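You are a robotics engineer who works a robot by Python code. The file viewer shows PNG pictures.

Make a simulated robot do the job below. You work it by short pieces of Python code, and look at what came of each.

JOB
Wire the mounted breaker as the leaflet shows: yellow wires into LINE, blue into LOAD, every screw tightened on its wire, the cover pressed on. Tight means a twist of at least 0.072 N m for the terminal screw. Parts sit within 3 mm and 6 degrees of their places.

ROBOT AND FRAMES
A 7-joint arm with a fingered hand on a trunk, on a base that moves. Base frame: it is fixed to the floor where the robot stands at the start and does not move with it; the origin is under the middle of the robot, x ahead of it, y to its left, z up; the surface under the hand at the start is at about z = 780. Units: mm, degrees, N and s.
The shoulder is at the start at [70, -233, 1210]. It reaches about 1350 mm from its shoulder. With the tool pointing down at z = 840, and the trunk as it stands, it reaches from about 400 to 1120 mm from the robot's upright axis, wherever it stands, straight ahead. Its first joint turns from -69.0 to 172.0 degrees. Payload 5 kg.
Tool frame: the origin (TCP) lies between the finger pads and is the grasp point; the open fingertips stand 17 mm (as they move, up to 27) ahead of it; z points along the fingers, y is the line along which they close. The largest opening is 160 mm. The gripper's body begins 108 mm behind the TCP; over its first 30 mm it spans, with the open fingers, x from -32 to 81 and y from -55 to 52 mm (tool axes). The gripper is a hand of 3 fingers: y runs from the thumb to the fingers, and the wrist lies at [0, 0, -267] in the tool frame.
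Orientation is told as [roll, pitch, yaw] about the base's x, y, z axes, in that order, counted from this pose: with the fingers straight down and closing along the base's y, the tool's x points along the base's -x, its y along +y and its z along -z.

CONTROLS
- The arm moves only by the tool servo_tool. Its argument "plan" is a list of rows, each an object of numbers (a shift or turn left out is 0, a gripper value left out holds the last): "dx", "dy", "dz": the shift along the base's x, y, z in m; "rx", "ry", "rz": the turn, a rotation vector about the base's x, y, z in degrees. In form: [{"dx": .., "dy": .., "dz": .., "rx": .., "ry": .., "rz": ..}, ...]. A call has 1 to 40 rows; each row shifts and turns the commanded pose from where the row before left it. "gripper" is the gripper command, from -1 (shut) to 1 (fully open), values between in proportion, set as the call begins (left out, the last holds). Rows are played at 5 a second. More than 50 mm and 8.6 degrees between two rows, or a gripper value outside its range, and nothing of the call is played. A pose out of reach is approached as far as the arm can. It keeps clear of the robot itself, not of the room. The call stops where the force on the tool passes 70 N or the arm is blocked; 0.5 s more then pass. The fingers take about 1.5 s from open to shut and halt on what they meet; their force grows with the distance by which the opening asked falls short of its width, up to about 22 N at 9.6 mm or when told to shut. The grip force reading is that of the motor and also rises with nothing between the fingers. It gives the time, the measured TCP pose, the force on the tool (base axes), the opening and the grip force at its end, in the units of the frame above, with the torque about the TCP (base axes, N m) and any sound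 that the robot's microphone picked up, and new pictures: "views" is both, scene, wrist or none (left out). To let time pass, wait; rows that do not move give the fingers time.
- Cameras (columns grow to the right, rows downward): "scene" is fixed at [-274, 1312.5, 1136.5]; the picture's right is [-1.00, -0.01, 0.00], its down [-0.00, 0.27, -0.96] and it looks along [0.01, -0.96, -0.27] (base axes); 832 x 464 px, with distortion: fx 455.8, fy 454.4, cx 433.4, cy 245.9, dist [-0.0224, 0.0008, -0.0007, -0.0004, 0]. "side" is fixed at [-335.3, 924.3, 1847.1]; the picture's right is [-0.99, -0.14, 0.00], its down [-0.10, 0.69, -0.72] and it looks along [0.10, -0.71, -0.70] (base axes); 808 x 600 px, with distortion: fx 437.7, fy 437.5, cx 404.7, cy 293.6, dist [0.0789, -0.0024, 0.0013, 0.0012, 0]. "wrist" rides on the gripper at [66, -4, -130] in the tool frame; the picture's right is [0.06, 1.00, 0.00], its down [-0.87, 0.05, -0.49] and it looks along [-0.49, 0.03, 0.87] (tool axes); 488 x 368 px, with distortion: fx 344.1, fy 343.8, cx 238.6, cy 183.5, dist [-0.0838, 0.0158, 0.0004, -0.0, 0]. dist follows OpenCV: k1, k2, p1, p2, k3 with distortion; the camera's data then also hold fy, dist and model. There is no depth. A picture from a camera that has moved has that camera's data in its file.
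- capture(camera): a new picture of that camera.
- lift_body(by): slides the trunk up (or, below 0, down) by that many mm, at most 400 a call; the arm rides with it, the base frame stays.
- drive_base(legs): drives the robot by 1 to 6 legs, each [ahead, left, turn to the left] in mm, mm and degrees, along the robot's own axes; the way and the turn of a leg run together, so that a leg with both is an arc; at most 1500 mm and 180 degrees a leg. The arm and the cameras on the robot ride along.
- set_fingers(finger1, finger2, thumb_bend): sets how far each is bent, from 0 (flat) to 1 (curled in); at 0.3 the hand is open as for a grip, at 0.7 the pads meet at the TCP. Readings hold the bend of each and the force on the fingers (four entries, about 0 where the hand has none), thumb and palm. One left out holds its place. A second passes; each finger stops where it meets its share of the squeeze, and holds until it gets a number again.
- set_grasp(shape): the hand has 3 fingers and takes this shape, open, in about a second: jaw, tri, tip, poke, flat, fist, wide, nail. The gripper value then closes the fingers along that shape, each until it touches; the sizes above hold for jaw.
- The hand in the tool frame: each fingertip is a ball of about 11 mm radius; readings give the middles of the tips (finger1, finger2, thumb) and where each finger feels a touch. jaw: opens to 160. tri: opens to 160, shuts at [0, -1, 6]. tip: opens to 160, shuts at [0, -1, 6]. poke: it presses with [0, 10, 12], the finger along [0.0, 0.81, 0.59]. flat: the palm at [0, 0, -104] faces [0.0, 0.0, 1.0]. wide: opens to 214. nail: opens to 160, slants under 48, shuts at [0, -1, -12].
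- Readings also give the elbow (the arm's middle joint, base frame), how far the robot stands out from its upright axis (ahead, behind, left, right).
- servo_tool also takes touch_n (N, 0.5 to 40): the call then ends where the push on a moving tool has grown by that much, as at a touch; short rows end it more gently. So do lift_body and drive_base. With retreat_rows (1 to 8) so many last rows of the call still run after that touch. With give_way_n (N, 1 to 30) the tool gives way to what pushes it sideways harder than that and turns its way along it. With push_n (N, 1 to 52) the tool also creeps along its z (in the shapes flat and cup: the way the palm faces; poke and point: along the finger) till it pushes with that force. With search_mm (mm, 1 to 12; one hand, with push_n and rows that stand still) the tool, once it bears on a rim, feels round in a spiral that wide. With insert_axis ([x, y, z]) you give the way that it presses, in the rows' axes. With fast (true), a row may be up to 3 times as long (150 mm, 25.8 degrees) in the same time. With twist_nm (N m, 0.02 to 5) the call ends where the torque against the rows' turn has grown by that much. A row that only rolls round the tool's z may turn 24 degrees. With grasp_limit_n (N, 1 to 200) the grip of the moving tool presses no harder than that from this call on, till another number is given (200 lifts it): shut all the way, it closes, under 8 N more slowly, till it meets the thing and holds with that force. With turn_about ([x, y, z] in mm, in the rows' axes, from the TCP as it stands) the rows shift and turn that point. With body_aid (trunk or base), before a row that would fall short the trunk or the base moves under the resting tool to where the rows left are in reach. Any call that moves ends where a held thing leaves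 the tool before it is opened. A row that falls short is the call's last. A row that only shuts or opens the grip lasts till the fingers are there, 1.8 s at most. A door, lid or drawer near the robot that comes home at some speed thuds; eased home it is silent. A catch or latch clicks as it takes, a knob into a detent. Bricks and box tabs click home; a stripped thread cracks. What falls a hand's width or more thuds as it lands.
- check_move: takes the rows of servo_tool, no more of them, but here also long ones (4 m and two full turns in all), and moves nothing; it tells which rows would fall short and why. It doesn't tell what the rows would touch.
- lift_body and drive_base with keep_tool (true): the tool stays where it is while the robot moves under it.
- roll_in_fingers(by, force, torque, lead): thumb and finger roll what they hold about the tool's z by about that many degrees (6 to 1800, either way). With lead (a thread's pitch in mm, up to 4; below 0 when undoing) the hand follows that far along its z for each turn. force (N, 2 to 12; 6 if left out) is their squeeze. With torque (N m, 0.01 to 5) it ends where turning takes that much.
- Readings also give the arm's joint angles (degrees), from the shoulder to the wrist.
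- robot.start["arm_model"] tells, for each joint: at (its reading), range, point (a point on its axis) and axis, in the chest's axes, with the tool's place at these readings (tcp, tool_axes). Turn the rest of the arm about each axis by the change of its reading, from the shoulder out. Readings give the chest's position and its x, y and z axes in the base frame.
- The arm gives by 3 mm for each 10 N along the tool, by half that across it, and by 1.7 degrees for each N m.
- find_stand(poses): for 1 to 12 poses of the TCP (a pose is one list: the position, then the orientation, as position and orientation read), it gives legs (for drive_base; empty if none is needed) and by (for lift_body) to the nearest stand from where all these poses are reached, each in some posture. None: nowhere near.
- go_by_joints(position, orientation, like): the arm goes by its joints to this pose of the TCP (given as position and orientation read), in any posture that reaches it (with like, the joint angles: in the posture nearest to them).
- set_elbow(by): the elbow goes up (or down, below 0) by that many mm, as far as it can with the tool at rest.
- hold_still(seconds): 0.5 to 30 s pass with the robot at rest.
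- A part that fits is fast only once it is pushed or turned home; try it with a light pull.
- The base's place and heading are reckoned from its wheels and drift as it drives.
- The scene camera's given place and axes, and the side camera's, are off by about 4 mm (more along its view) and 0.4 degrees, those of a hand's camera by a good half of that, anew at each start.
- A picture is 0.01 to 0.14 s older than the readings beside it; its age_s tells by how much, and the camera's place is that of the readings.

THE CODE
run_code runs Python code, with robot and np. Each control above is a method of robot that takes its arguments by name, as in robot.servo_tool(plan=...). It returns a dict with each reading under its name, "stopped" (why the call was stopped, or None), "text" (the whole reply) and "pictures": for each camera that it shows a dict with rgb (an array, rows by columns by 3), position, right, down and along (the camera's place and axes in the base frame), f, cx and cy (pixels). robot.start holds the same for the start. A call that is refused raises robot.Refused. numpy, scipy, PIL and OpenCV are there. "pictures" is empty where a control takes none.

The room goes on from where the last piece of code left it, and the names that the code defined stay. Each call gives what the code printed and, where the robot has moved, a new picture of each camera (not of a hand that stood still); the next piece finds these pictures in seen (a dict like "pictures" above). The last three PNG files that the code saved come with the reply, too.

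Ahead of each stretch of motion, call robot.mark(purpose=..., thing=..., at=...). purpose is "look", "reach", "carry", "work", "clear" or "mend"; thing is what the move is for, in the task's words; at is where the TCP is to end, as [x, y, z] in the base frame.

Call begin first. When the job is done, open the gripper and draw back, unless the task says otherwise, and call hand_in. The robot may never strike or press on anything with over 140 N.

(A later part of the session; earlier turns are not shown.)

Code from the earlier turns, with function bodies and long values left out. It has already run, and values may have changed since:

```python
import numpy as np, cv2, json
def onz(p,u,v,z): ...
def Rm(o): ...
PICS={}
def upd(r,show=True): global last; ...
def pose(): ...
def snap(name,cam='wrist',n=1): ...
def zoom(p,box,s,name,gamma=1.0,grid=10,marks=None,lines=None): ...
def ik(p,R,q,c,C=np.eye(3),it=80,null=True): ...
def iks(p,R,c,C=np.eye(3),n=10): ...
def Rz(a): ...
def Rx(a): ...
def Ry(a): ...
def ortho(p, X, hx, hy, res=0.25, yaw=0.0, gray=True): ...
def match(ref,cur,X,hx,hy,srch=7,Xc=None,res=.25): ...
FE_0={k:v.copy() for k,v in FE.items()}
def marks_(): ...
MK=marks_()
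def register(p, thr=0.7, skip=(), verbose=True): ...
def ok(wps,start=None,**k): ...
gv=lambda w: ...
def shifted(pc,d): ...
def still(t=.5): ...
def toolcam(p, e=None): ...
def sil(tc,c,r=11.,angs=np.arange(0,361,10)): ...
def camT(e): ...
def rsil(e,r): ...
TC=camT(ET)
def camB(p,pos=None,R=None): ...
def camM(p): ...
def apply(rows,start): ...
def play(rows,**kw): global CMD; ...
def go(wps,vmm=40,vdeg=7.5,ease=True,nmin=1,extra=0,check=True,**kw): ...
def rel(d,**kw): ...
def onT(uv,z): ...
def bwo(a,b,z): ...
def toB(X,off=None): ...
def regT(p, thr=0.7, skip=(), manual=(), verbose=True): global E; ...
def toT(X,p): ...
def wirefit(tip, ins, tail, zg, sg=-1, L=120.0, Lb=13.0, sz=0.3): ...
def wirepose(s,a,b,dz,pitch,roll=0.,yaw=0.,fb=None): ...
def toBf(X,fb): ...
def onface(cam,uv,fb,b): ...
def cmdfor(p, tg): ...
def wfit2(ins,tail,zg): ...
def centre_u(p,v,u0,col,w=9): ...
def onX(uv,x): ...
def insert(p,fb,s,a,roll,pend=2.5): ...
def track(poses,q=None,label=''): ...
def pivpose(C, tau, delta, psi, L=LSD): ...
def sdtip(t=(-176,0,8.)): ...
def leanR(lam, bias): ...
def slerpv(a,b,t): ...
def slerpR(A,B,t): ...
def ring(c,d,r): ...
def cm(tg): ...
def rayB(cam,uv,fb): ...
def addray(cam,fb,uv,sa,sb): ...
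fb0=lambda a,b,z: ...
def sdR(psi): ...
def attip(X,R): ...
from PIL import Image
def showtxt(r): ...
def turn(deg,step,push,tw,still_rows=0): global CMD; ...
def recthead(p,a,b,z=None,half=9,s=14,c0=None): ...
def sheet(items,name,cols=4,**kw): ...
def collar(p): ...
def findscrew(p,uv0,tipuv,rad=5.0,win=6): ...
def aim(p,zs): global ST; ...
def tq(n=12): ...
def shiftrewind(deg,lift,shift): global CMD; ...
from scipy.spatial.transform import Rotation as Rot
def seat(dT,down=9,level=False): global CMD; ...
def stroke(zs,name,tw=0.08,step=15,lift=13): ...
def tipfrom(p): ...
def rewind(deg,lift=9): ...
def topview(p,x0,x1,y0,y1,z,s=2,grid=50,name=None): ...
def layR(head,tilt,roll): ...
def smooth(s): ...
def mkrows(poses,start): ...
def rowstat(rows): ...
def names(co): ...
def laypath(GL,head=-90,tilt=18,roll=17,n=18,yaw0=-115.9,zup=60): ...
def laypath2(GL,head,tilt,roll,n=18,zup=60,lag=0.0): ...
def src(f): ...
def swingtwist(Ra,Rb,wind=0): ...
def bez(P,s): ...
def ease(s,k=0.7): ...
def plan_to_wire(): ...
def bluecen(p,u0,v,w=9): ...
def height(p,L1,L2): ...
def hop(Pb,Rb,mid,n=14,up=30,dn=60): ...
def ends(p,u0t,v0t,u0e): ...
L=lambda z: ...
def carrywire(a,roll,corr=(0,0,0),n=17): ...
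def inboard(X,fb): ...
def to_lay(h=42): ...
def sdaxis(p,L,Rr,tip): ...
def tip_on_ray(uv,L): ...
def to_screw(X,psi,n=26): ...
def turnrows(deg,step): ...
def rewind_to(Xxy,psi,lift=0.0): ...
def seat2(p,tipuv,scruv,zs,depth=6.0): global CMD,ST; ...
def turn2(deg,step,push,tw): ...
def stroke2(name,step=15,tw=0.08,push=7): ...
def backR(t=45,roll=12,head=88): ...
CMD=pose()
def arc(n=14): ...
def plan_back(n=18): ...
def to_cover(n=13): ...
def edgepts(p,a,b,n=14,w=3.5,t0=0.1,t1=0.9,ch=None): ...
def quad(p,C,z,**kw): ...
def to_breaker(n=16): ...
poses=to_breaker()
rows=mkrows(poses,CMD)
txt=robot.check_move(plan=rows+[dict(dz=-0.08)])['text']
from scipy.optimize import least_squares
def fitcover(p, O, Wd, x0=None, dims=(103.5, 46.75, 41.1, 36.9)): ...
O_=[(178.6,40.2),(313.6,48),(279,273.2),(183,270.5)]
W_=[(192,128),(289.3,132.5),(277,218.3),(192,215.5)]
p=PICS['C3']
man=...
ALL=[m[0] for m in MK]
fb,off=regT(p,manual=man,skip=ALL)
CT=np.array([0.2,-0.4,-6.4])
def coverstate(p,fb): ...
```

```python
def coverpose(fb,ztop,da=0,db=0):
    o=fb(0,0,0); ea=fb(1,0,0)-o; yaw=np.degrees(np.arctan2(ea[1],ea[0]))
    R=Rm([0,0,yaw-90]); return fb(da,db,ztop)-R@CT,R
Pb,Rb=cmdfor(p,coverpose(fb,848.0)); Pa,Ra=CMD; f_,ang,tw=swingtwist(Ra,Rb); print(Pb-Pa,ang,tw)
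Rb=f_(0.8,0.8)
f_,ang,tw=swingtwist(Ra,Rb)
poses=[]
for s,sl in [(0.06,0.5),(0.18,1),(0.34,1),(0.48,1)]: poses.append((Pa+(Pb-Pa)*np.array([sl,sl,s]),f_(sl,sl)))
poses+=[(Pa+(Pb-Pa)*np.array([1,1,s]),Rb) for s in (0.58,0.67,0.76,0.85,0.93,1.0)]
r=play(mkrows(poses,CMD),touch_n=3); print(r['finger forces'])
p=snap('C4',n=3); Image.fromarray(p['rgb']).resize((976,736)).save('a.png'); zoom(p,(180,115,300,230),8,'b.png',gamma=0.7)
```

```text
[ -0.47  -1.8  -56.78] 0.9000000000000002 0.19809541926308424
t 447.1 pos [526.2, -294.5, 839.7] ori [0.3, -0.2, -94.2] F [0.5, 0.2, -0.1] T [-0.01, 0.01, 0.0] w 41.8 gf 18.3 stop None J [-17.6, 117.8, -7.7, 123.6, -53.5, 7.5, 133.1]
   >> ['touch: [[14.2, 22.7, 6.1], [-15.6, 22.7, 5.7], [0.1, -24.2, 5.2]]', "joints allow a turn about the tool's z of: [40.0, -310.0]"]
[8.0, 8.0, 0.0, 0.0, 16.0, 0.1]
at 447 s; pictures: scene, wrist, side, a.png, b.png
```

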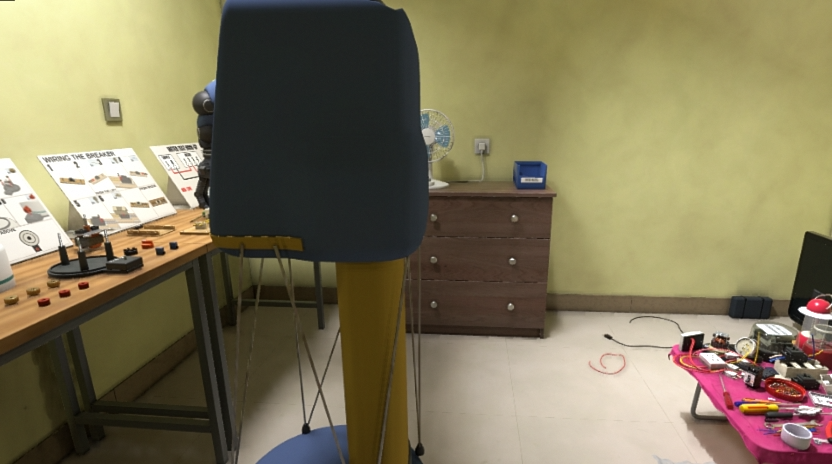

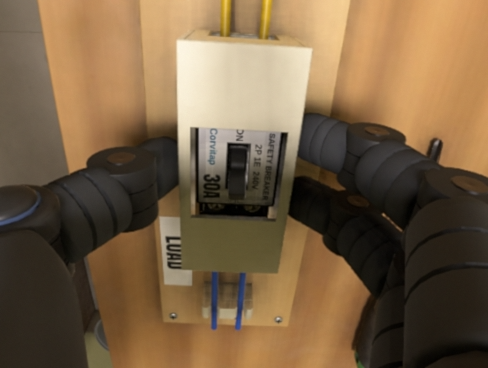

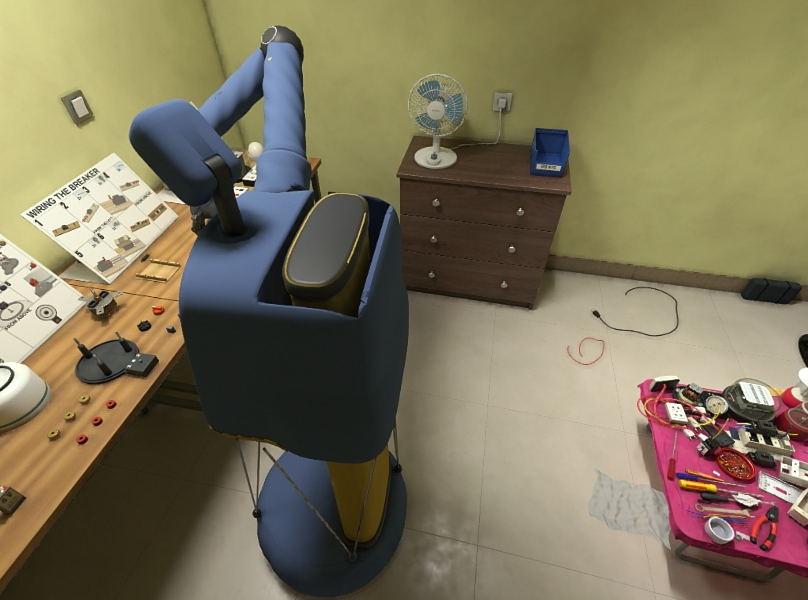

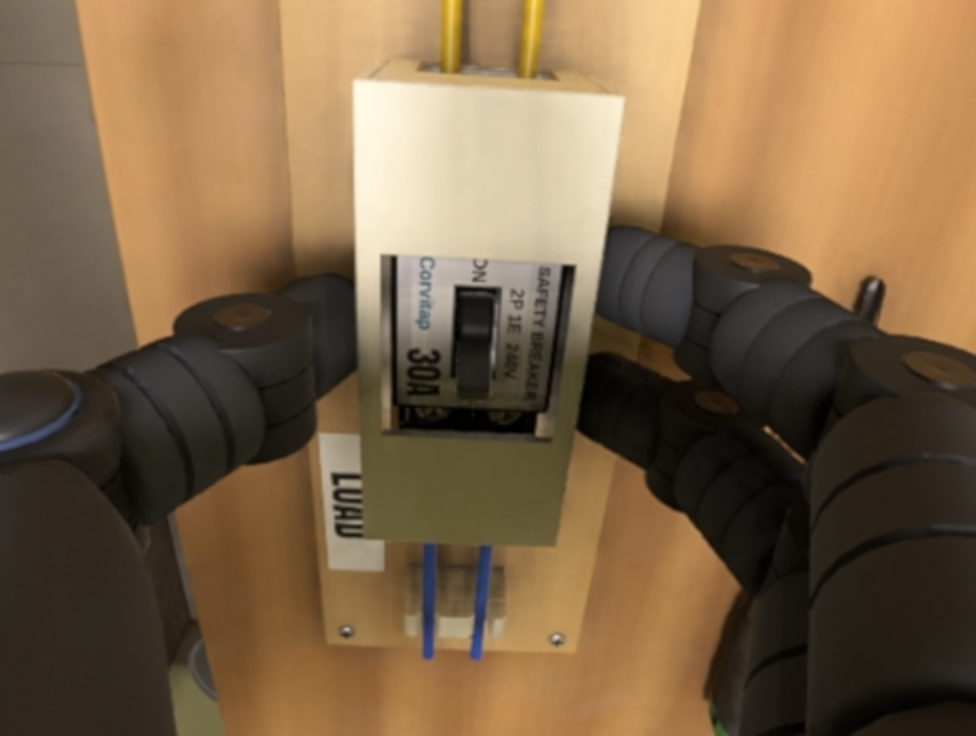

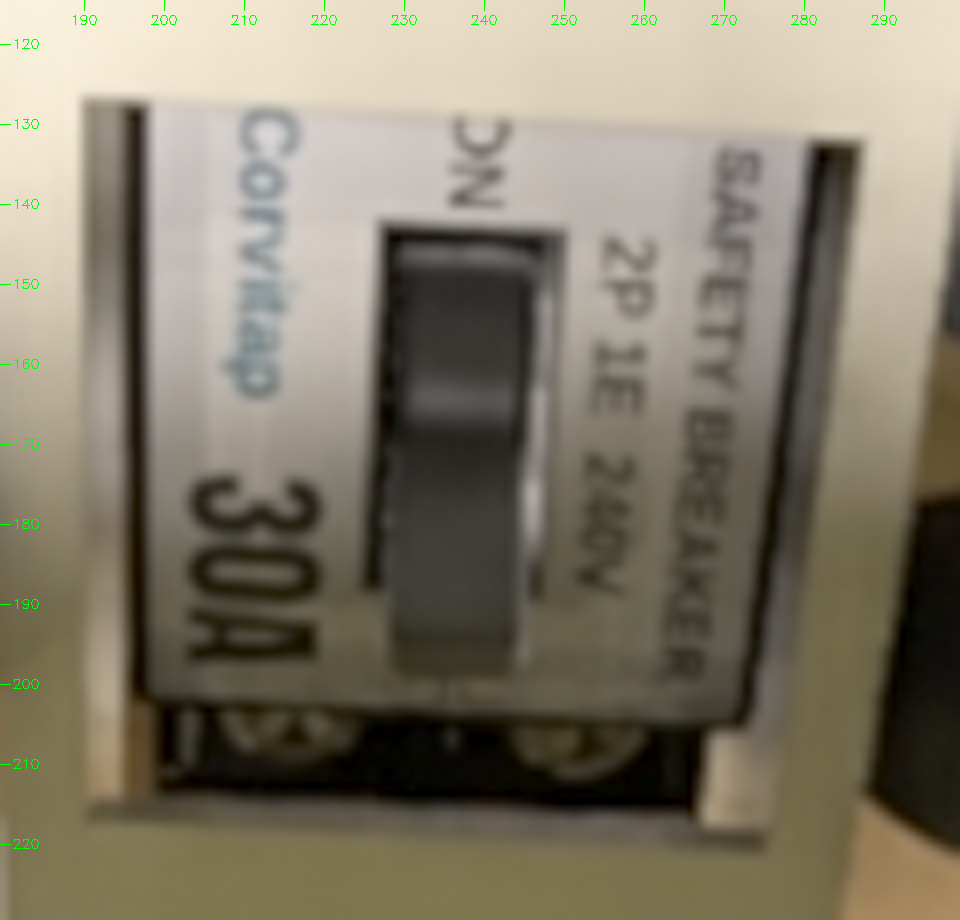

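```python
p=PICS['C4']
O_=[(176.8,39.6),(312,47.8),(277.5,273.2),(181.3,270.3)]; W_=[(190,126.7),(287.4,132.3),(275.3,220.8),(190.5,217)]
xc4=fitcover(p,O_,W_)
zoom(p,(160,300,295,335),7,'a.png'); zoom(p,(200,20,290,48),10,'b.png')
eL=edgepts(p,(197.8,131),(197.9,199),w=1.6); eR=edgepts(p,(280.5,135),(272.2,202),w=1.6); eB=edgepts(p,(200,202),(270,204.8),w=1.6)
c_=camB(p)
man=[((-17,-19.2,840.3),(197.6,202.0)),((17,-19.2,840.3),(272.2,204.9)),((-40.9,-155.7,793),(173.0,315.6)),((40.9,-155.7,793),(278.4,319.2))]
fb,off=regT(p,manual=man,skip=ALL)
CT=xc4[:3].copy()
coverstate(p,fb)
for nm,e in (('L',eL),('R',eR),('B',eB)):
    X=np.array([inboard(onz(c_,u,v,fb(0,0,840.3)[2]),fb) for u,v in e]); print(nm,np.round(X[[0,4,9,13],:2],2).tolist())
```

```text
cover [ 0.08 -1.07 -6.08  0.79 -0.54 -0.03 41.62 37.33] rms 0.064
offset [-1.19  3.   -1.62 -0.13  0.05  0.04] n 4 res [-0.4 -0.2  0.3  0.3  0.1 -0.2 -0.1 -0. ]
top [ -0.54  -1.84 847.39] bottom [ -0.31  -1.88 809.09] ends [ -0.38  48.16 847.33] [ -0.69 -51.84 847.45]
L [[-16.66, 11.71], [-16.66, 4.22], [-16.65, -5.71], [-16.67, -14.15]]
R [[16.56, 11.86], [16.59, 4.38], [16.56, -5.51], [17.12, -13.97]]
B [[-12.61, -19.02], [-4.86, -19.01], [4.85, -18.98], [12.67, -19.16]]
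at 447 s; pictures: a.png, b.png
```

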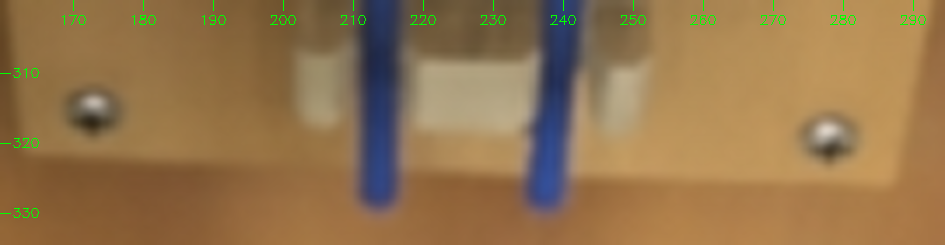

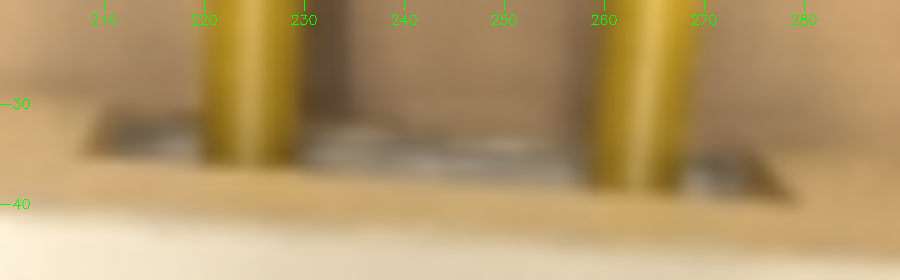

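```python
im=p['rgb'].astype(float)
for u in (215,236,245,250,255,271):
    print(u,np.round(im[28:41,u-1:u+2,2].mean(1)).astype(int).tolist())
for uv in [(215,31.9),(245,33.4),(250,33.2),(271,35.3)]:
    print(uv,np.round(inboard(onz(c_,uv[0],uv[1],fb(0,49,800.5)[2]),fb),2))
im3=PICS['C3']['rgb'].astype(float)
for u in (215,245,268): print(u,np.round(im3[20:33,u-1:u+2,2].mean(1)).astype(int).tolist())
# cover's lower outer corners (legs of the end wall)
for uv in [(195.5,29.3),(208,30),(277,34),(290,35.3)]:
    print(uv,np.round(inboard(onz(c_,uv[0],uv[1],fb(0,49,809.1)[2]),fb),2))
zoom(p,(170,20,320,55),7,'b.png')
```

```text
215 [93, 92, 87, 79, 75, 80, 95, 100, 119, 123, 120, 122, 133]
236 [77, 74, 72, 68, 78, 97, 100, 109, 111, 112, 118, 114, 113]
245 [89, 89, 91, 88, 85, 87, 97, 104, 121, 116, 117, 120, 117]
250 [89, 89, 90, 89, 87, 93, 113, 107, 112, 113, 116, 121, 116]
255 [82, 80, 79, 77, 79, 80, 87, 92, 105, 113, 114, 119, 117]
271 [87, 87, 84, 83, 84, 81, 78, 73, 71, 85, 96, 100, 112]
(215, 31.9) [-12.95  48.36 800.49]
(245, 33.4) [  0.89  48.48 800.5 ]
(250, 33.2) [  3.19  48.7  800.5 ]
(271, 35.3) [ 12.96  48.38 800.51]
215 [107, 106, 104, 95, 109, 145, 173, 177, 175, 172, 169, 166, 162]
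245 [98, 96, 95, 95, 94, 92, 102, 126, 147, 156, 156, 153, 149]
268 [104, 104, 102, 101, 98, 98, 95, 89, 114, 155, 173, 173, 168]
(195.5, 29.3) [-21.03  49.86 809.09]
(208, 30) [-15.57  49.85 809.09]
(277, 34) [ 14.68  49.95 809.11]
(290, 35.3) [ 20.46  49.79 809.12]
at 447 s; pictures: b.png
```

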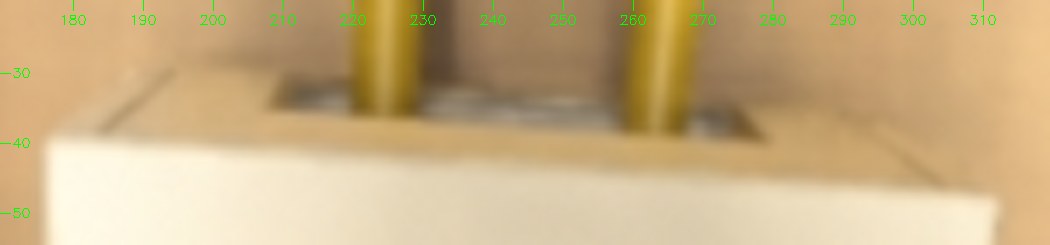

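```python
d_=fb(0.5,1.4,0)-fb(0,0,0)
rows=[dict(dx=d_[0]*1e-3,dy=d_[1]*1e-3,dz=-0.0005),dict(dz=-0.001)]+[dict(dz=-0.002)]*10
robot.mark(purpose='work',thing='cover, pressed onto the breaker',at=[527,-293,822])
r=play(rows,touch_n=4); print(r['finger forces'])
p=snap('C5',n=3); Image.fromarray(p['rgb']).resize((976,736)).save('a.png'); zoom(p,(180,115,300,230),8,'b.png',gamma=0.7)
```

```text
t 449.7 pos [527.6, -291.0, 824.7] ori [0.4, -0.1, -94.1] F [0.9, -1.2, 2.3] T [0.01, 0.02, 0.01] w 41.8 gf 17.7 stop stopped in row 11: the force on the tool changed by as much as was asked; the commanded pose now lies on the row's line, as far along as the tool got J [-19.7, 117.0, -6.7, 123.3, -52.9, 6.2, 133.0]
   >> ['touch: [[15.2, 23.4, 5.8], [-15.6, 23.2, 6.0], [0.1, -24.3, 5.9]]', "joints allow a turn about the tool's z of: [40.0, -310.0]", 'heard: snap', "stopped in row 11: the force on the tool changed by as much as was asked; the commanded pose now lies on the row's line, as far along as the tool got"]
   (commanded pose taken from the reading; off by [-0.5 -0.5 -7. ] )
[9.0, 8.5, 0.0, 0.1, 16.3, 0.0]
at 450 s; pictures: scene, wrist, side, a.png, b.png
```

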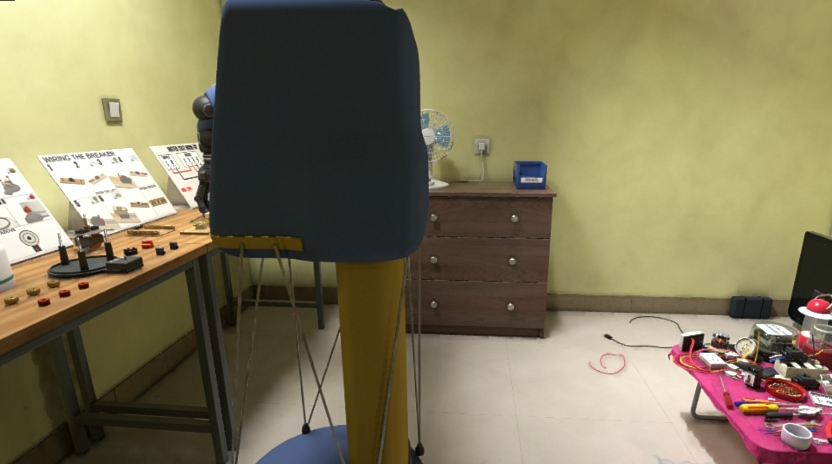

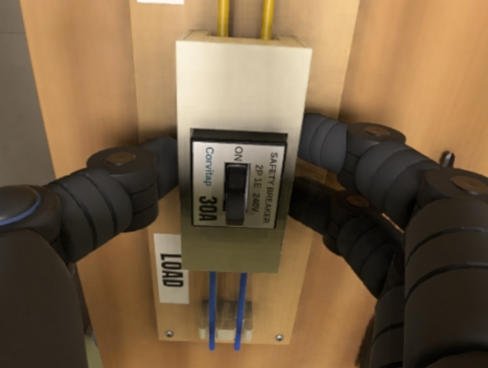

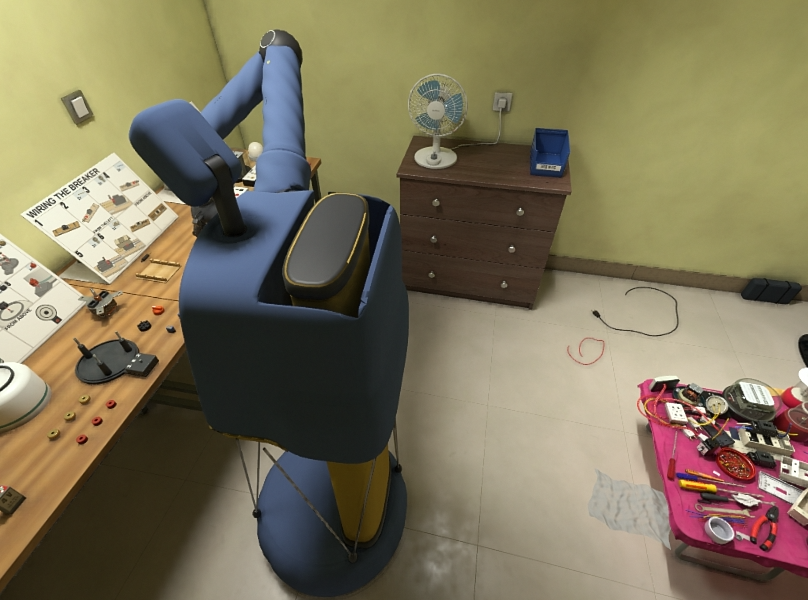

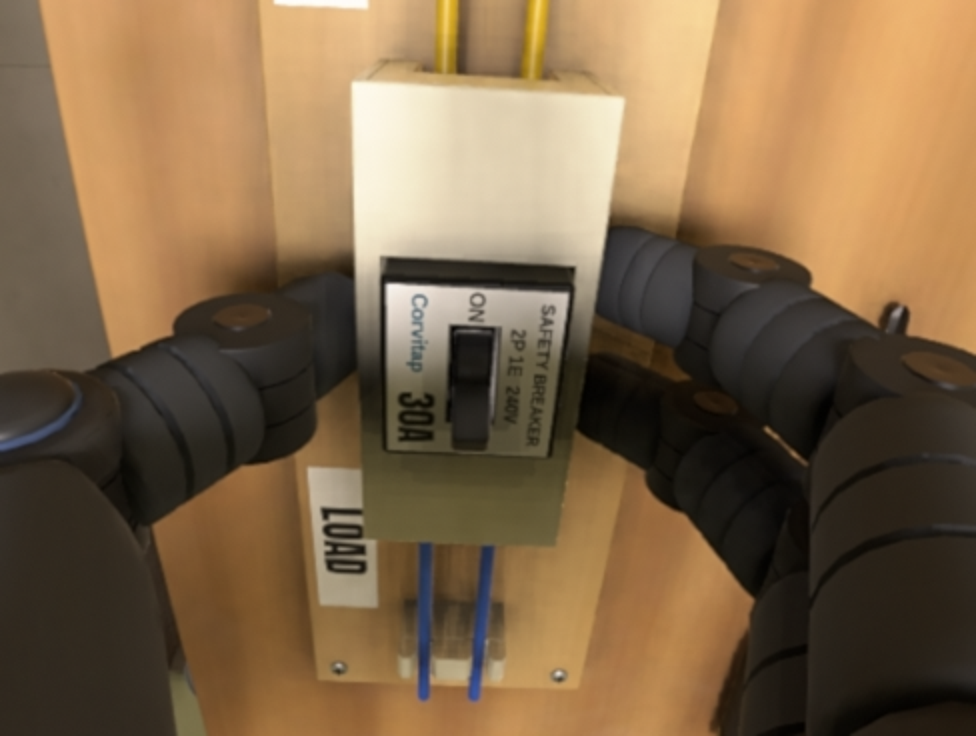

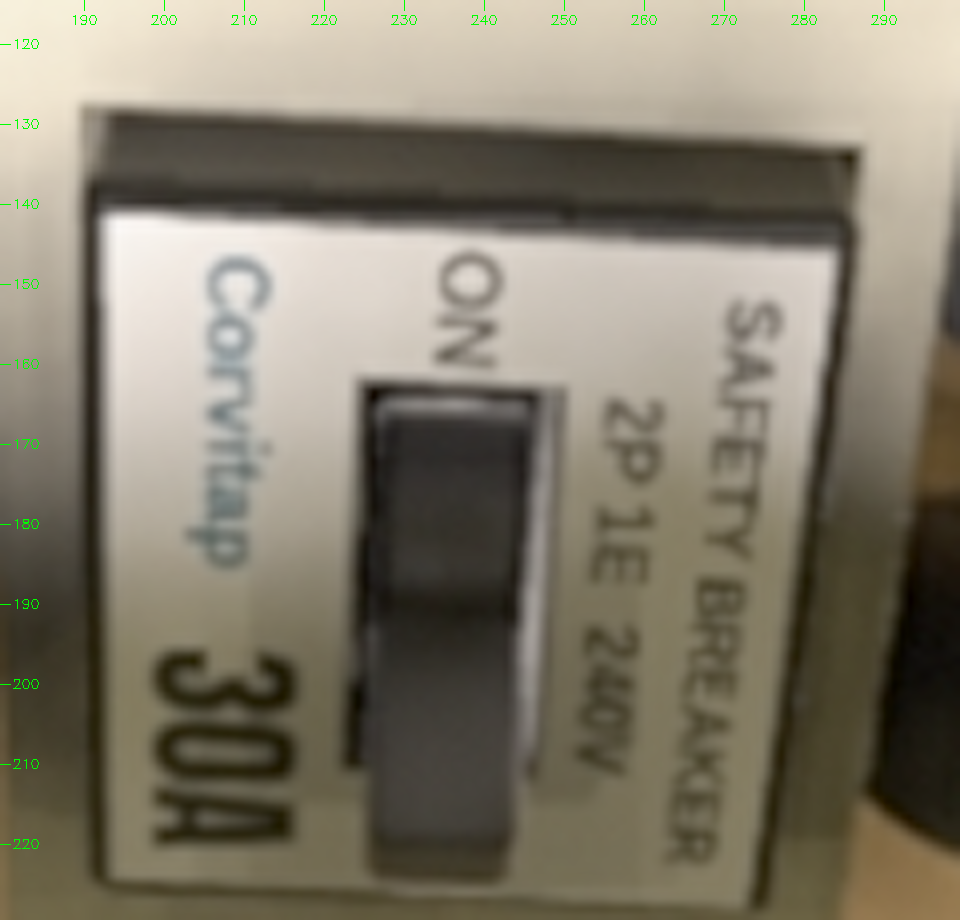

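```python
r=play([dict(dz=-0.0015)]*2+[dict(dx=0.0)]*4,push_n=15); print(r['fingertips'],r['finger forces'],r['touch'])
p=snap('C6',n=3); Image.fromarray(p['rgb']).resize((976,736)).save('a.png'); zoom(p,(180,115,300,240),8,'b.png',gamma=0.7)
```

```text
t 451.1 pos [527.3, -291.4, 823.9] ori [0.4, -0.2, -94.1] F [-1.5, -1.7, 15.4] T [0.01, 0.11, -0.04] w 42.3 gf 17.8 stop None J [-20.2, 117.0, -6.4, 123.0, -52.9, 6.2, 133.0]
   >> ['mean force: [-0.89, -1.79, 15.67]', 'touch: [[14.6, 22.5, 5.9], [-15.4, 22.7, 5.6], [-0.1, -24.3, 4.5]]', "joints allow a turn about the tool's z of: [40.0, -310.0]"]
   (commanded pose taken from the reading; off by [ 0.3  0.4 -2.2] )
[[15.0, 30.6, 6.0], [-15.2, 30.9, 5.6], [-0.2, -32.6, 4.8]] [9.8, 9.2, 0.0, 0.0, 20.0, 0.0] [[14.6, 22.5, 5.9], [-15.4, 22.7, 5.6], [-0.1, -24.3, 4.5]]
at 451 s; pictures: scene, wrist, side, a.png, b.png
```

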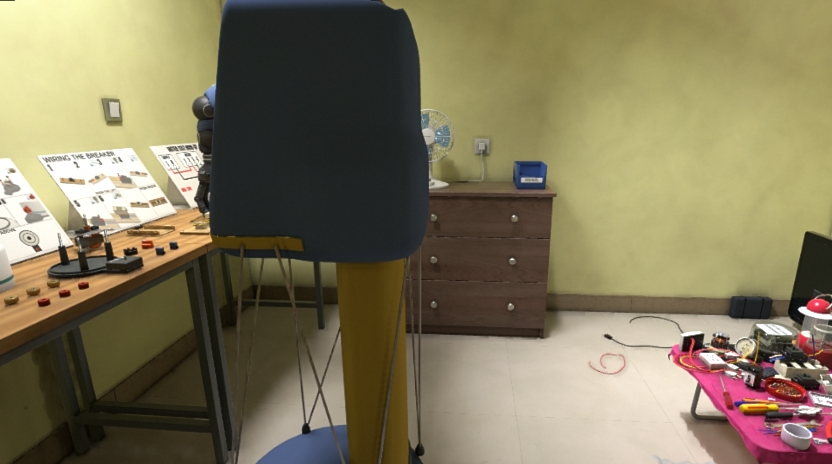

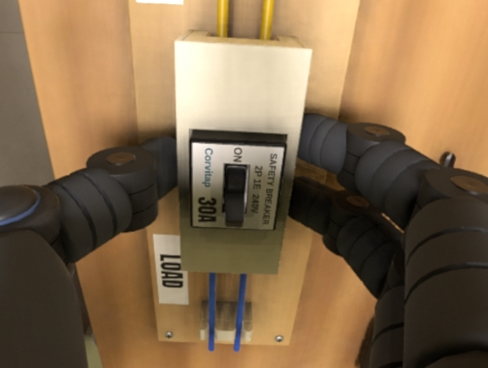

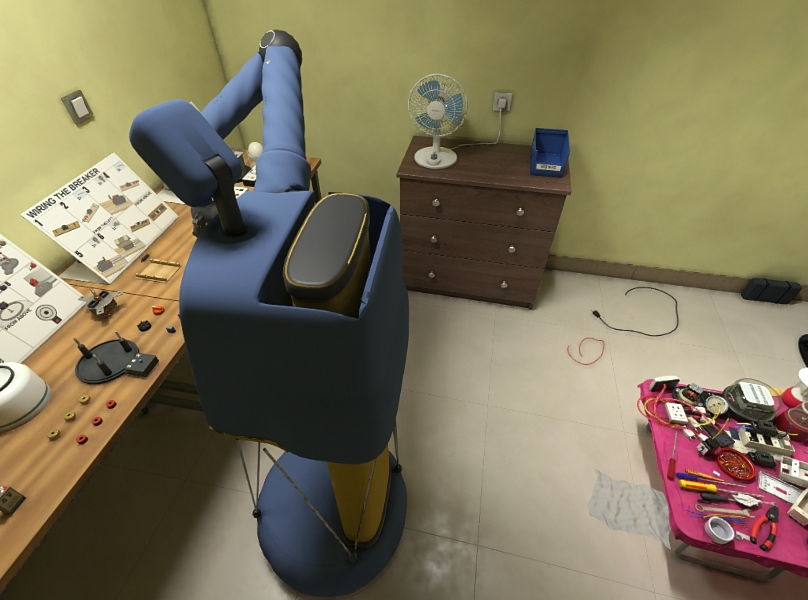

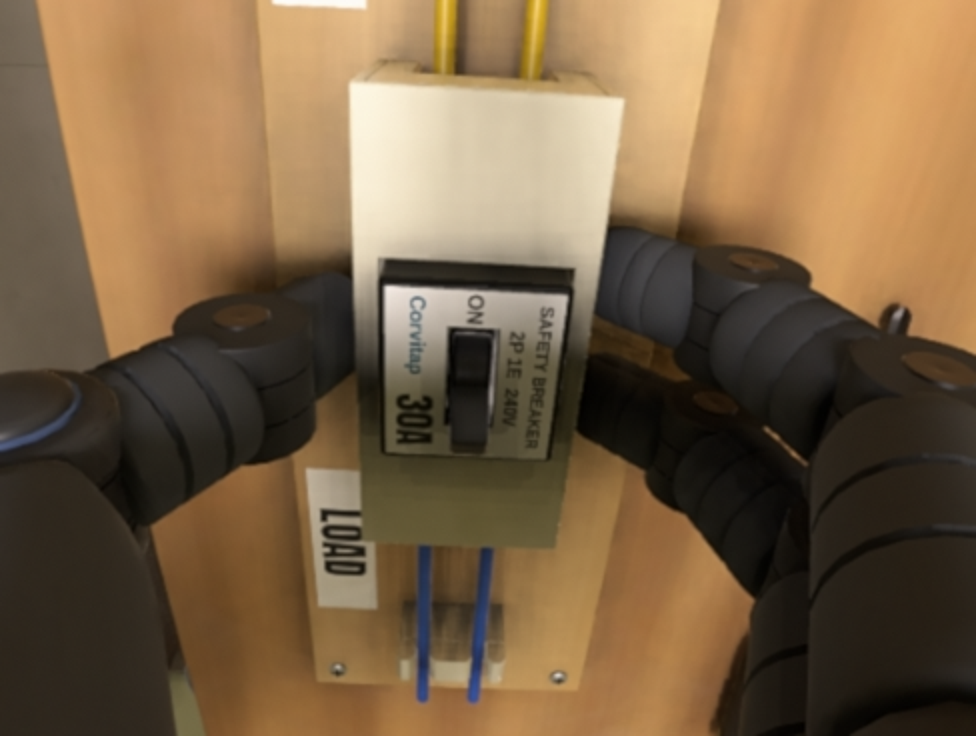

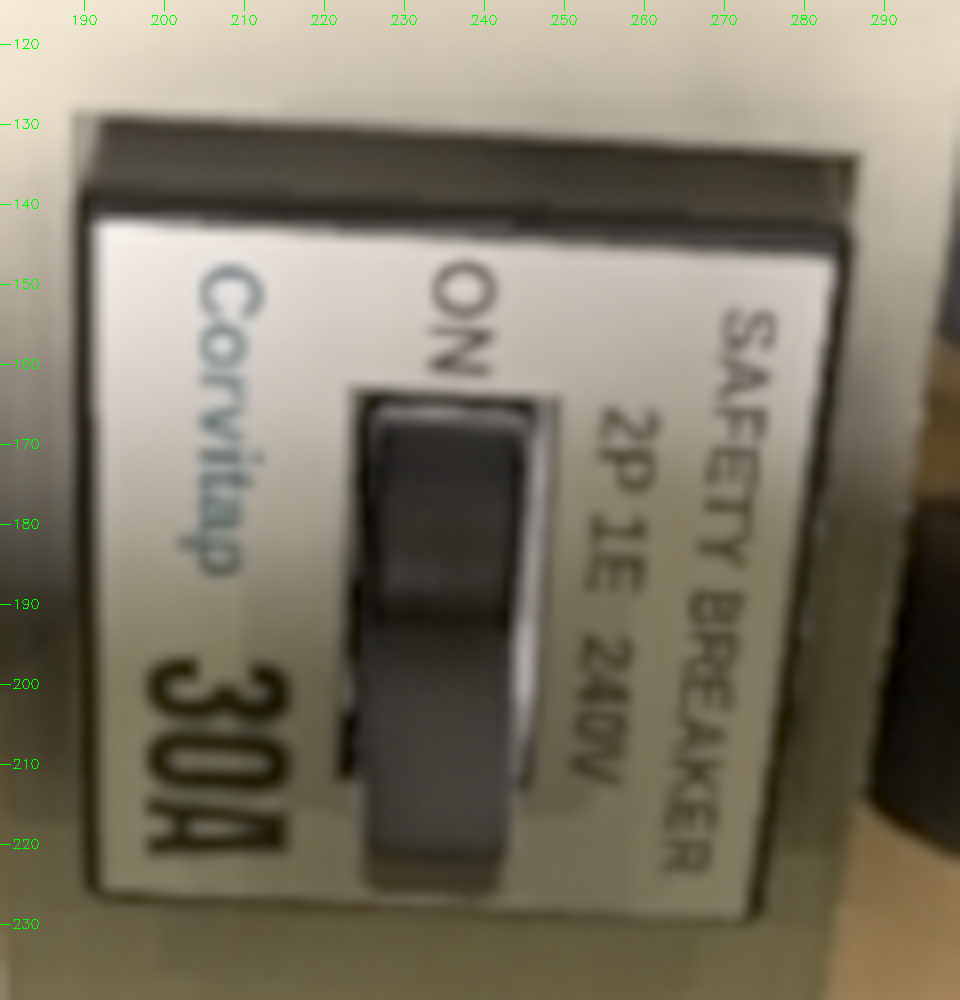

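```python
robot.mark(purpose='clear',thing='cover',at=[500,-291,960])
r=upd(robot.servo_tool(plan=[dict(dz=0.0022),dict(dz=0.0022)]))
print(r['position'],r['force'])
r=upd(robot.servo_tool(plan=[dict(dx=0.)],gripper=gv(66)))
CMD=pose()
print(r['text'])
```

```text
t 451.7 pos [528.6, -292.2, 822.9] ori [0.4, -0.1, -94.1] F [1.4, -3.9, 3.7] T [-0.01, 0.01, 0.02] w 42.3 gf 18.0 stop None J [-19.8, 117.0, -6.6, 123.3, -53.1, 6.2, 133.1]
[528.6, -292.2, 822.9] [1.4, -3.9, 3.7]
t 453.3 pos [528.2, -292.1, 823.3] ori [0.2, -0.1, -94.2] F [0.1, 0.2, 0.1] T [-0.01, 0.0, 0.01] w 65.5 gf 0.1 stop None J [-19.7, 117.0, -6.7, 123.3, -53.1, 6.2, 133.1]
clock: 453.3
position: [528.2, -292.1, 823.3]
orientation: [0.2, -0.1, -94.2]
force: [0.1, 0.2, 0.1]
mean force: [0.54, -0.62, 0.19]
torque: [-0.01, 0.0, 0.01]
grip_width: 65.5
gripper_force: 0.1
shape: jaw
bend: [0.54, 0.54, 0.54]
finger forces: [0.1, 0.1, 0.0, 0.0, 0.0, 0.0]
fingertips: [[14.6, 43.4, 6.0], [-15.2, 43.1, 6.9], [0.5, -44.7, 4.4]]
joint angles: [-19.7, 117.0, -6.7, 123.3, -53.1, 6.2, 133.1]
elbow: [210.2, -434.1, 1438.5]
joints allow a turn about the tool's z of: [40.0, -310.0]
trunk travel left (down, up): [-604.0, 336.0]
robot x, y, heading: [18.6, 296.5, 0.2]
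stands out: [594.0, 280.0, 280.0, 843.0]
chest position: [21.9, 290.4, 1214.2]
chest axes: [[1.0, 0.0023, -0.0025], [-0.0023, 1.0, 0.0059], [0.0025, -0.0059, 1.0]]
at 453 s; pictures: scene, wrist, side
```

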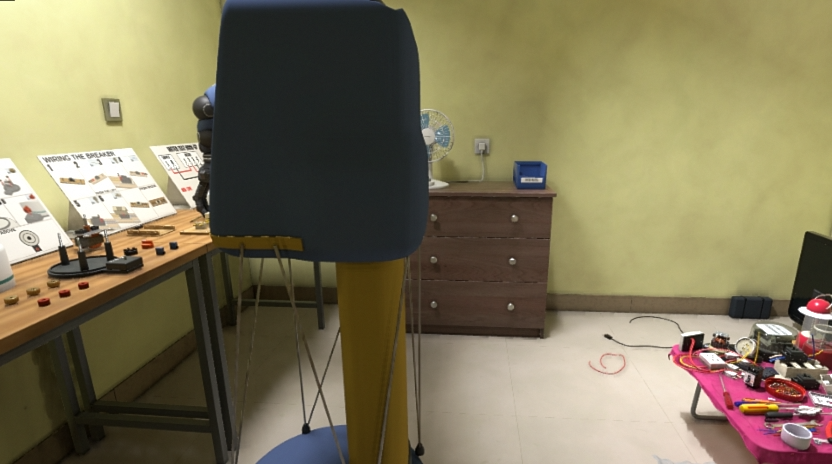

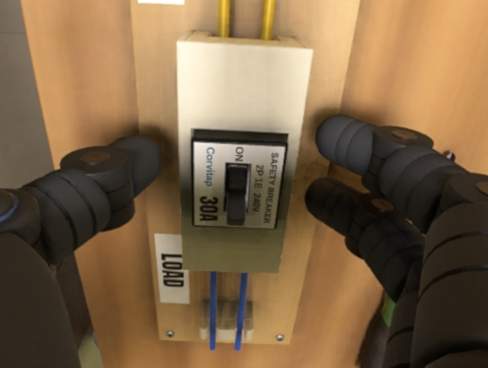

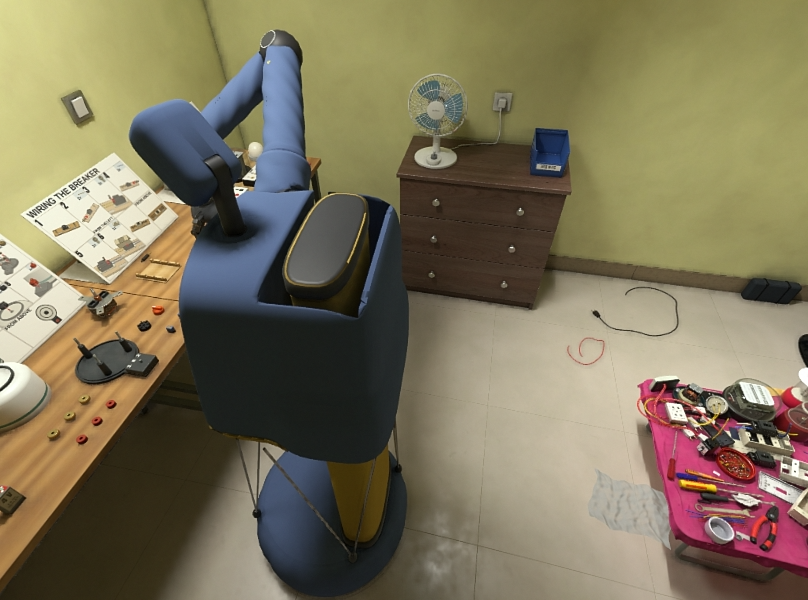

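```python
robot.mark(purpose='clear',thing='cover',at=[508,-292,983])
rows=[dict(dz=.015),dict(dz=.028),dict(dz=.035,dx=-.002),dict(dz=.035,dx=-.006),dict(dz=.028,dx=-.007),dict(dz=.014,dx=-.004),dict(dz=.005,dx=-.001)]
t=robot.check_move(plan=rows)['text']; print(t)
if t.startswith('every row'):
    r=play(rows,gripper=1.0)
    p=snap('final',n=4)
    zoom(p,(60,0,440,368),3,'final.png')
```

```text
every row is in reach
fingertips at the last pose, as now bent (base frame): [[551.0, -280.0, 977.0], [549.0, -310.0, 976.0], [463.0, -289.0, 978.0]]
t 455.1 pos [507.6, -293.0, 983.9] ori [0.5, -0.2, -94.1] F [0.1, 0.2, 0.0] T [-0.03, -0.02, 0.0] w 157.5 gf 0.1 stop None J [0.2, 124.6, -11.7, 126.5, -59.8, 20.5, 132.9]
   >> ["joints allow a turn about the tool's z of: [40.0, -310.0]"]
at 455 s; pictures: scene, wrist, side, final.png
```

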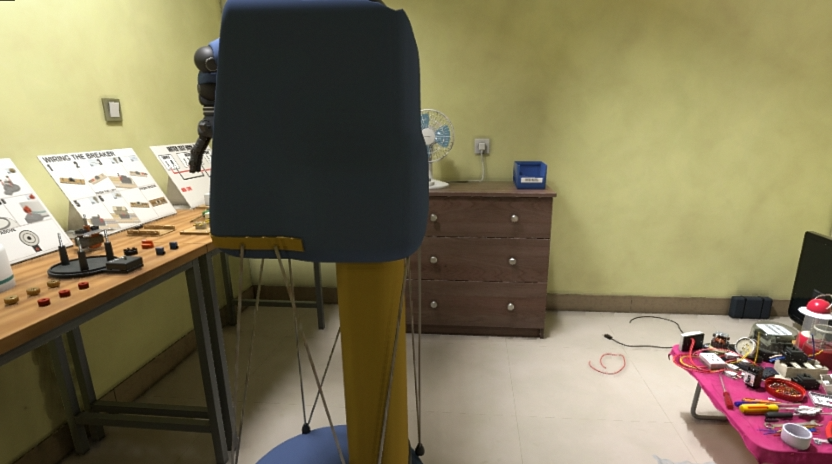

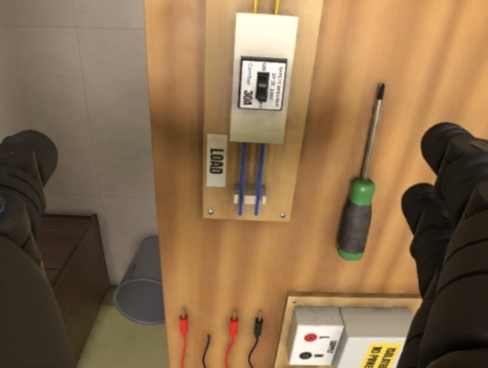

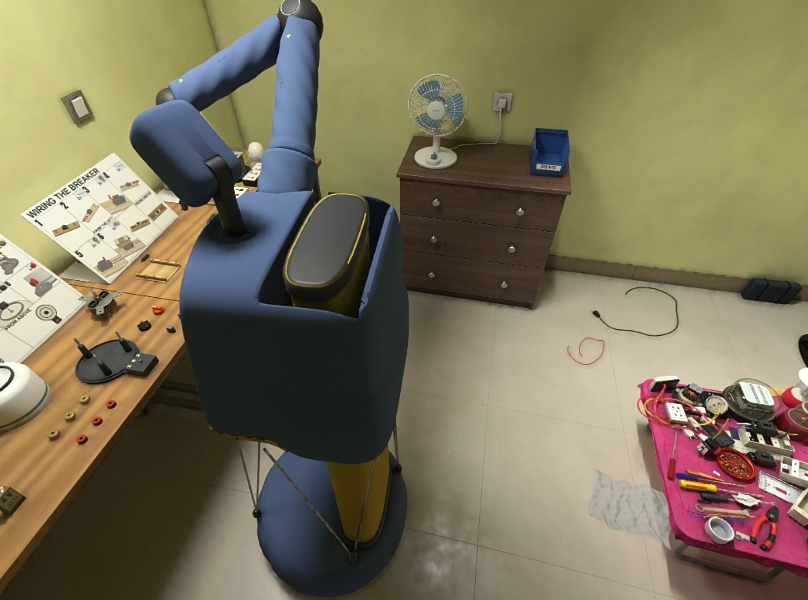

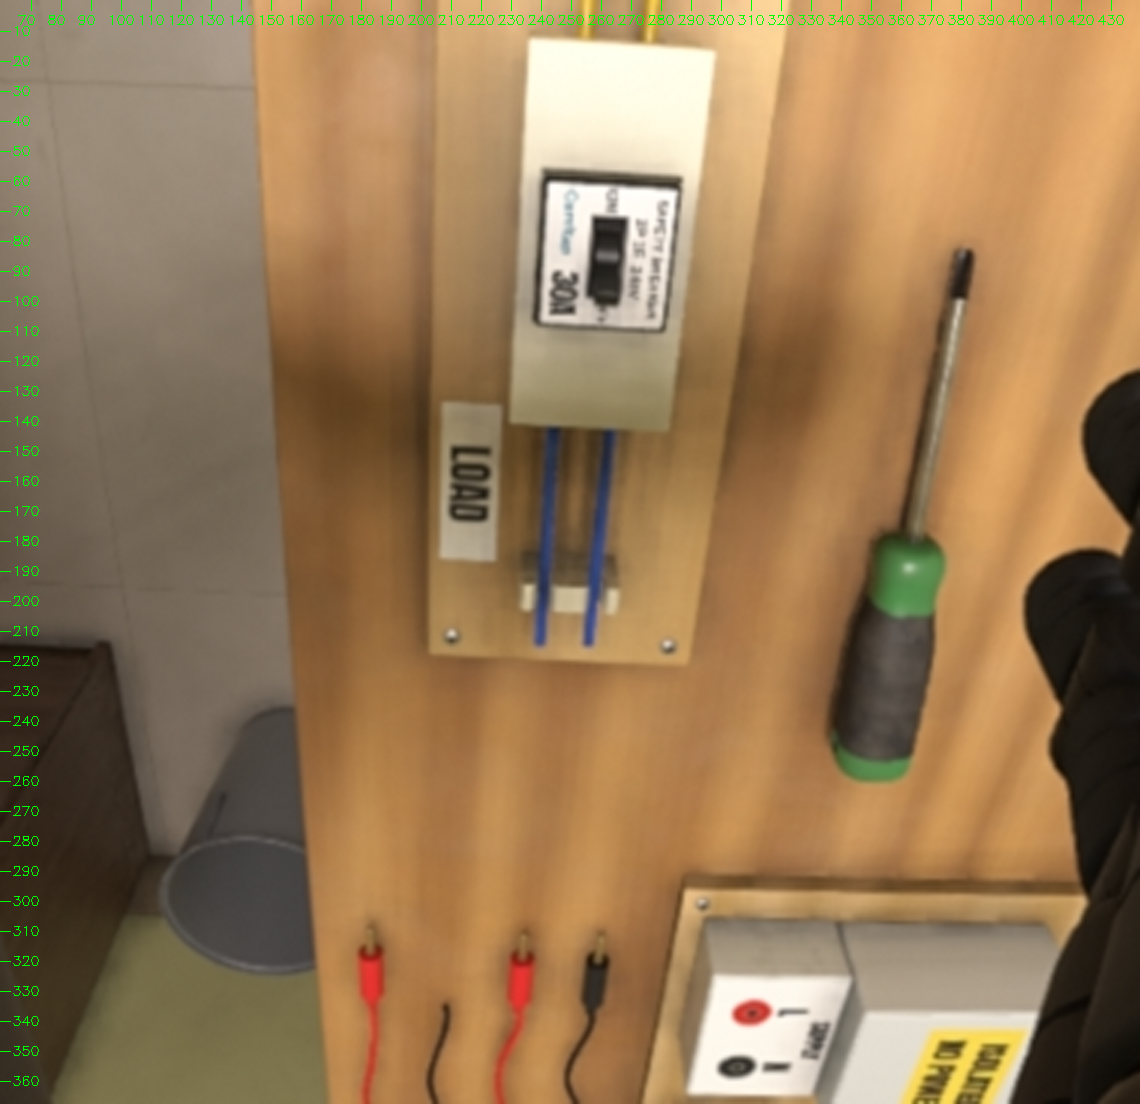

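Request:
hand_in()

```text
Handed in.
```

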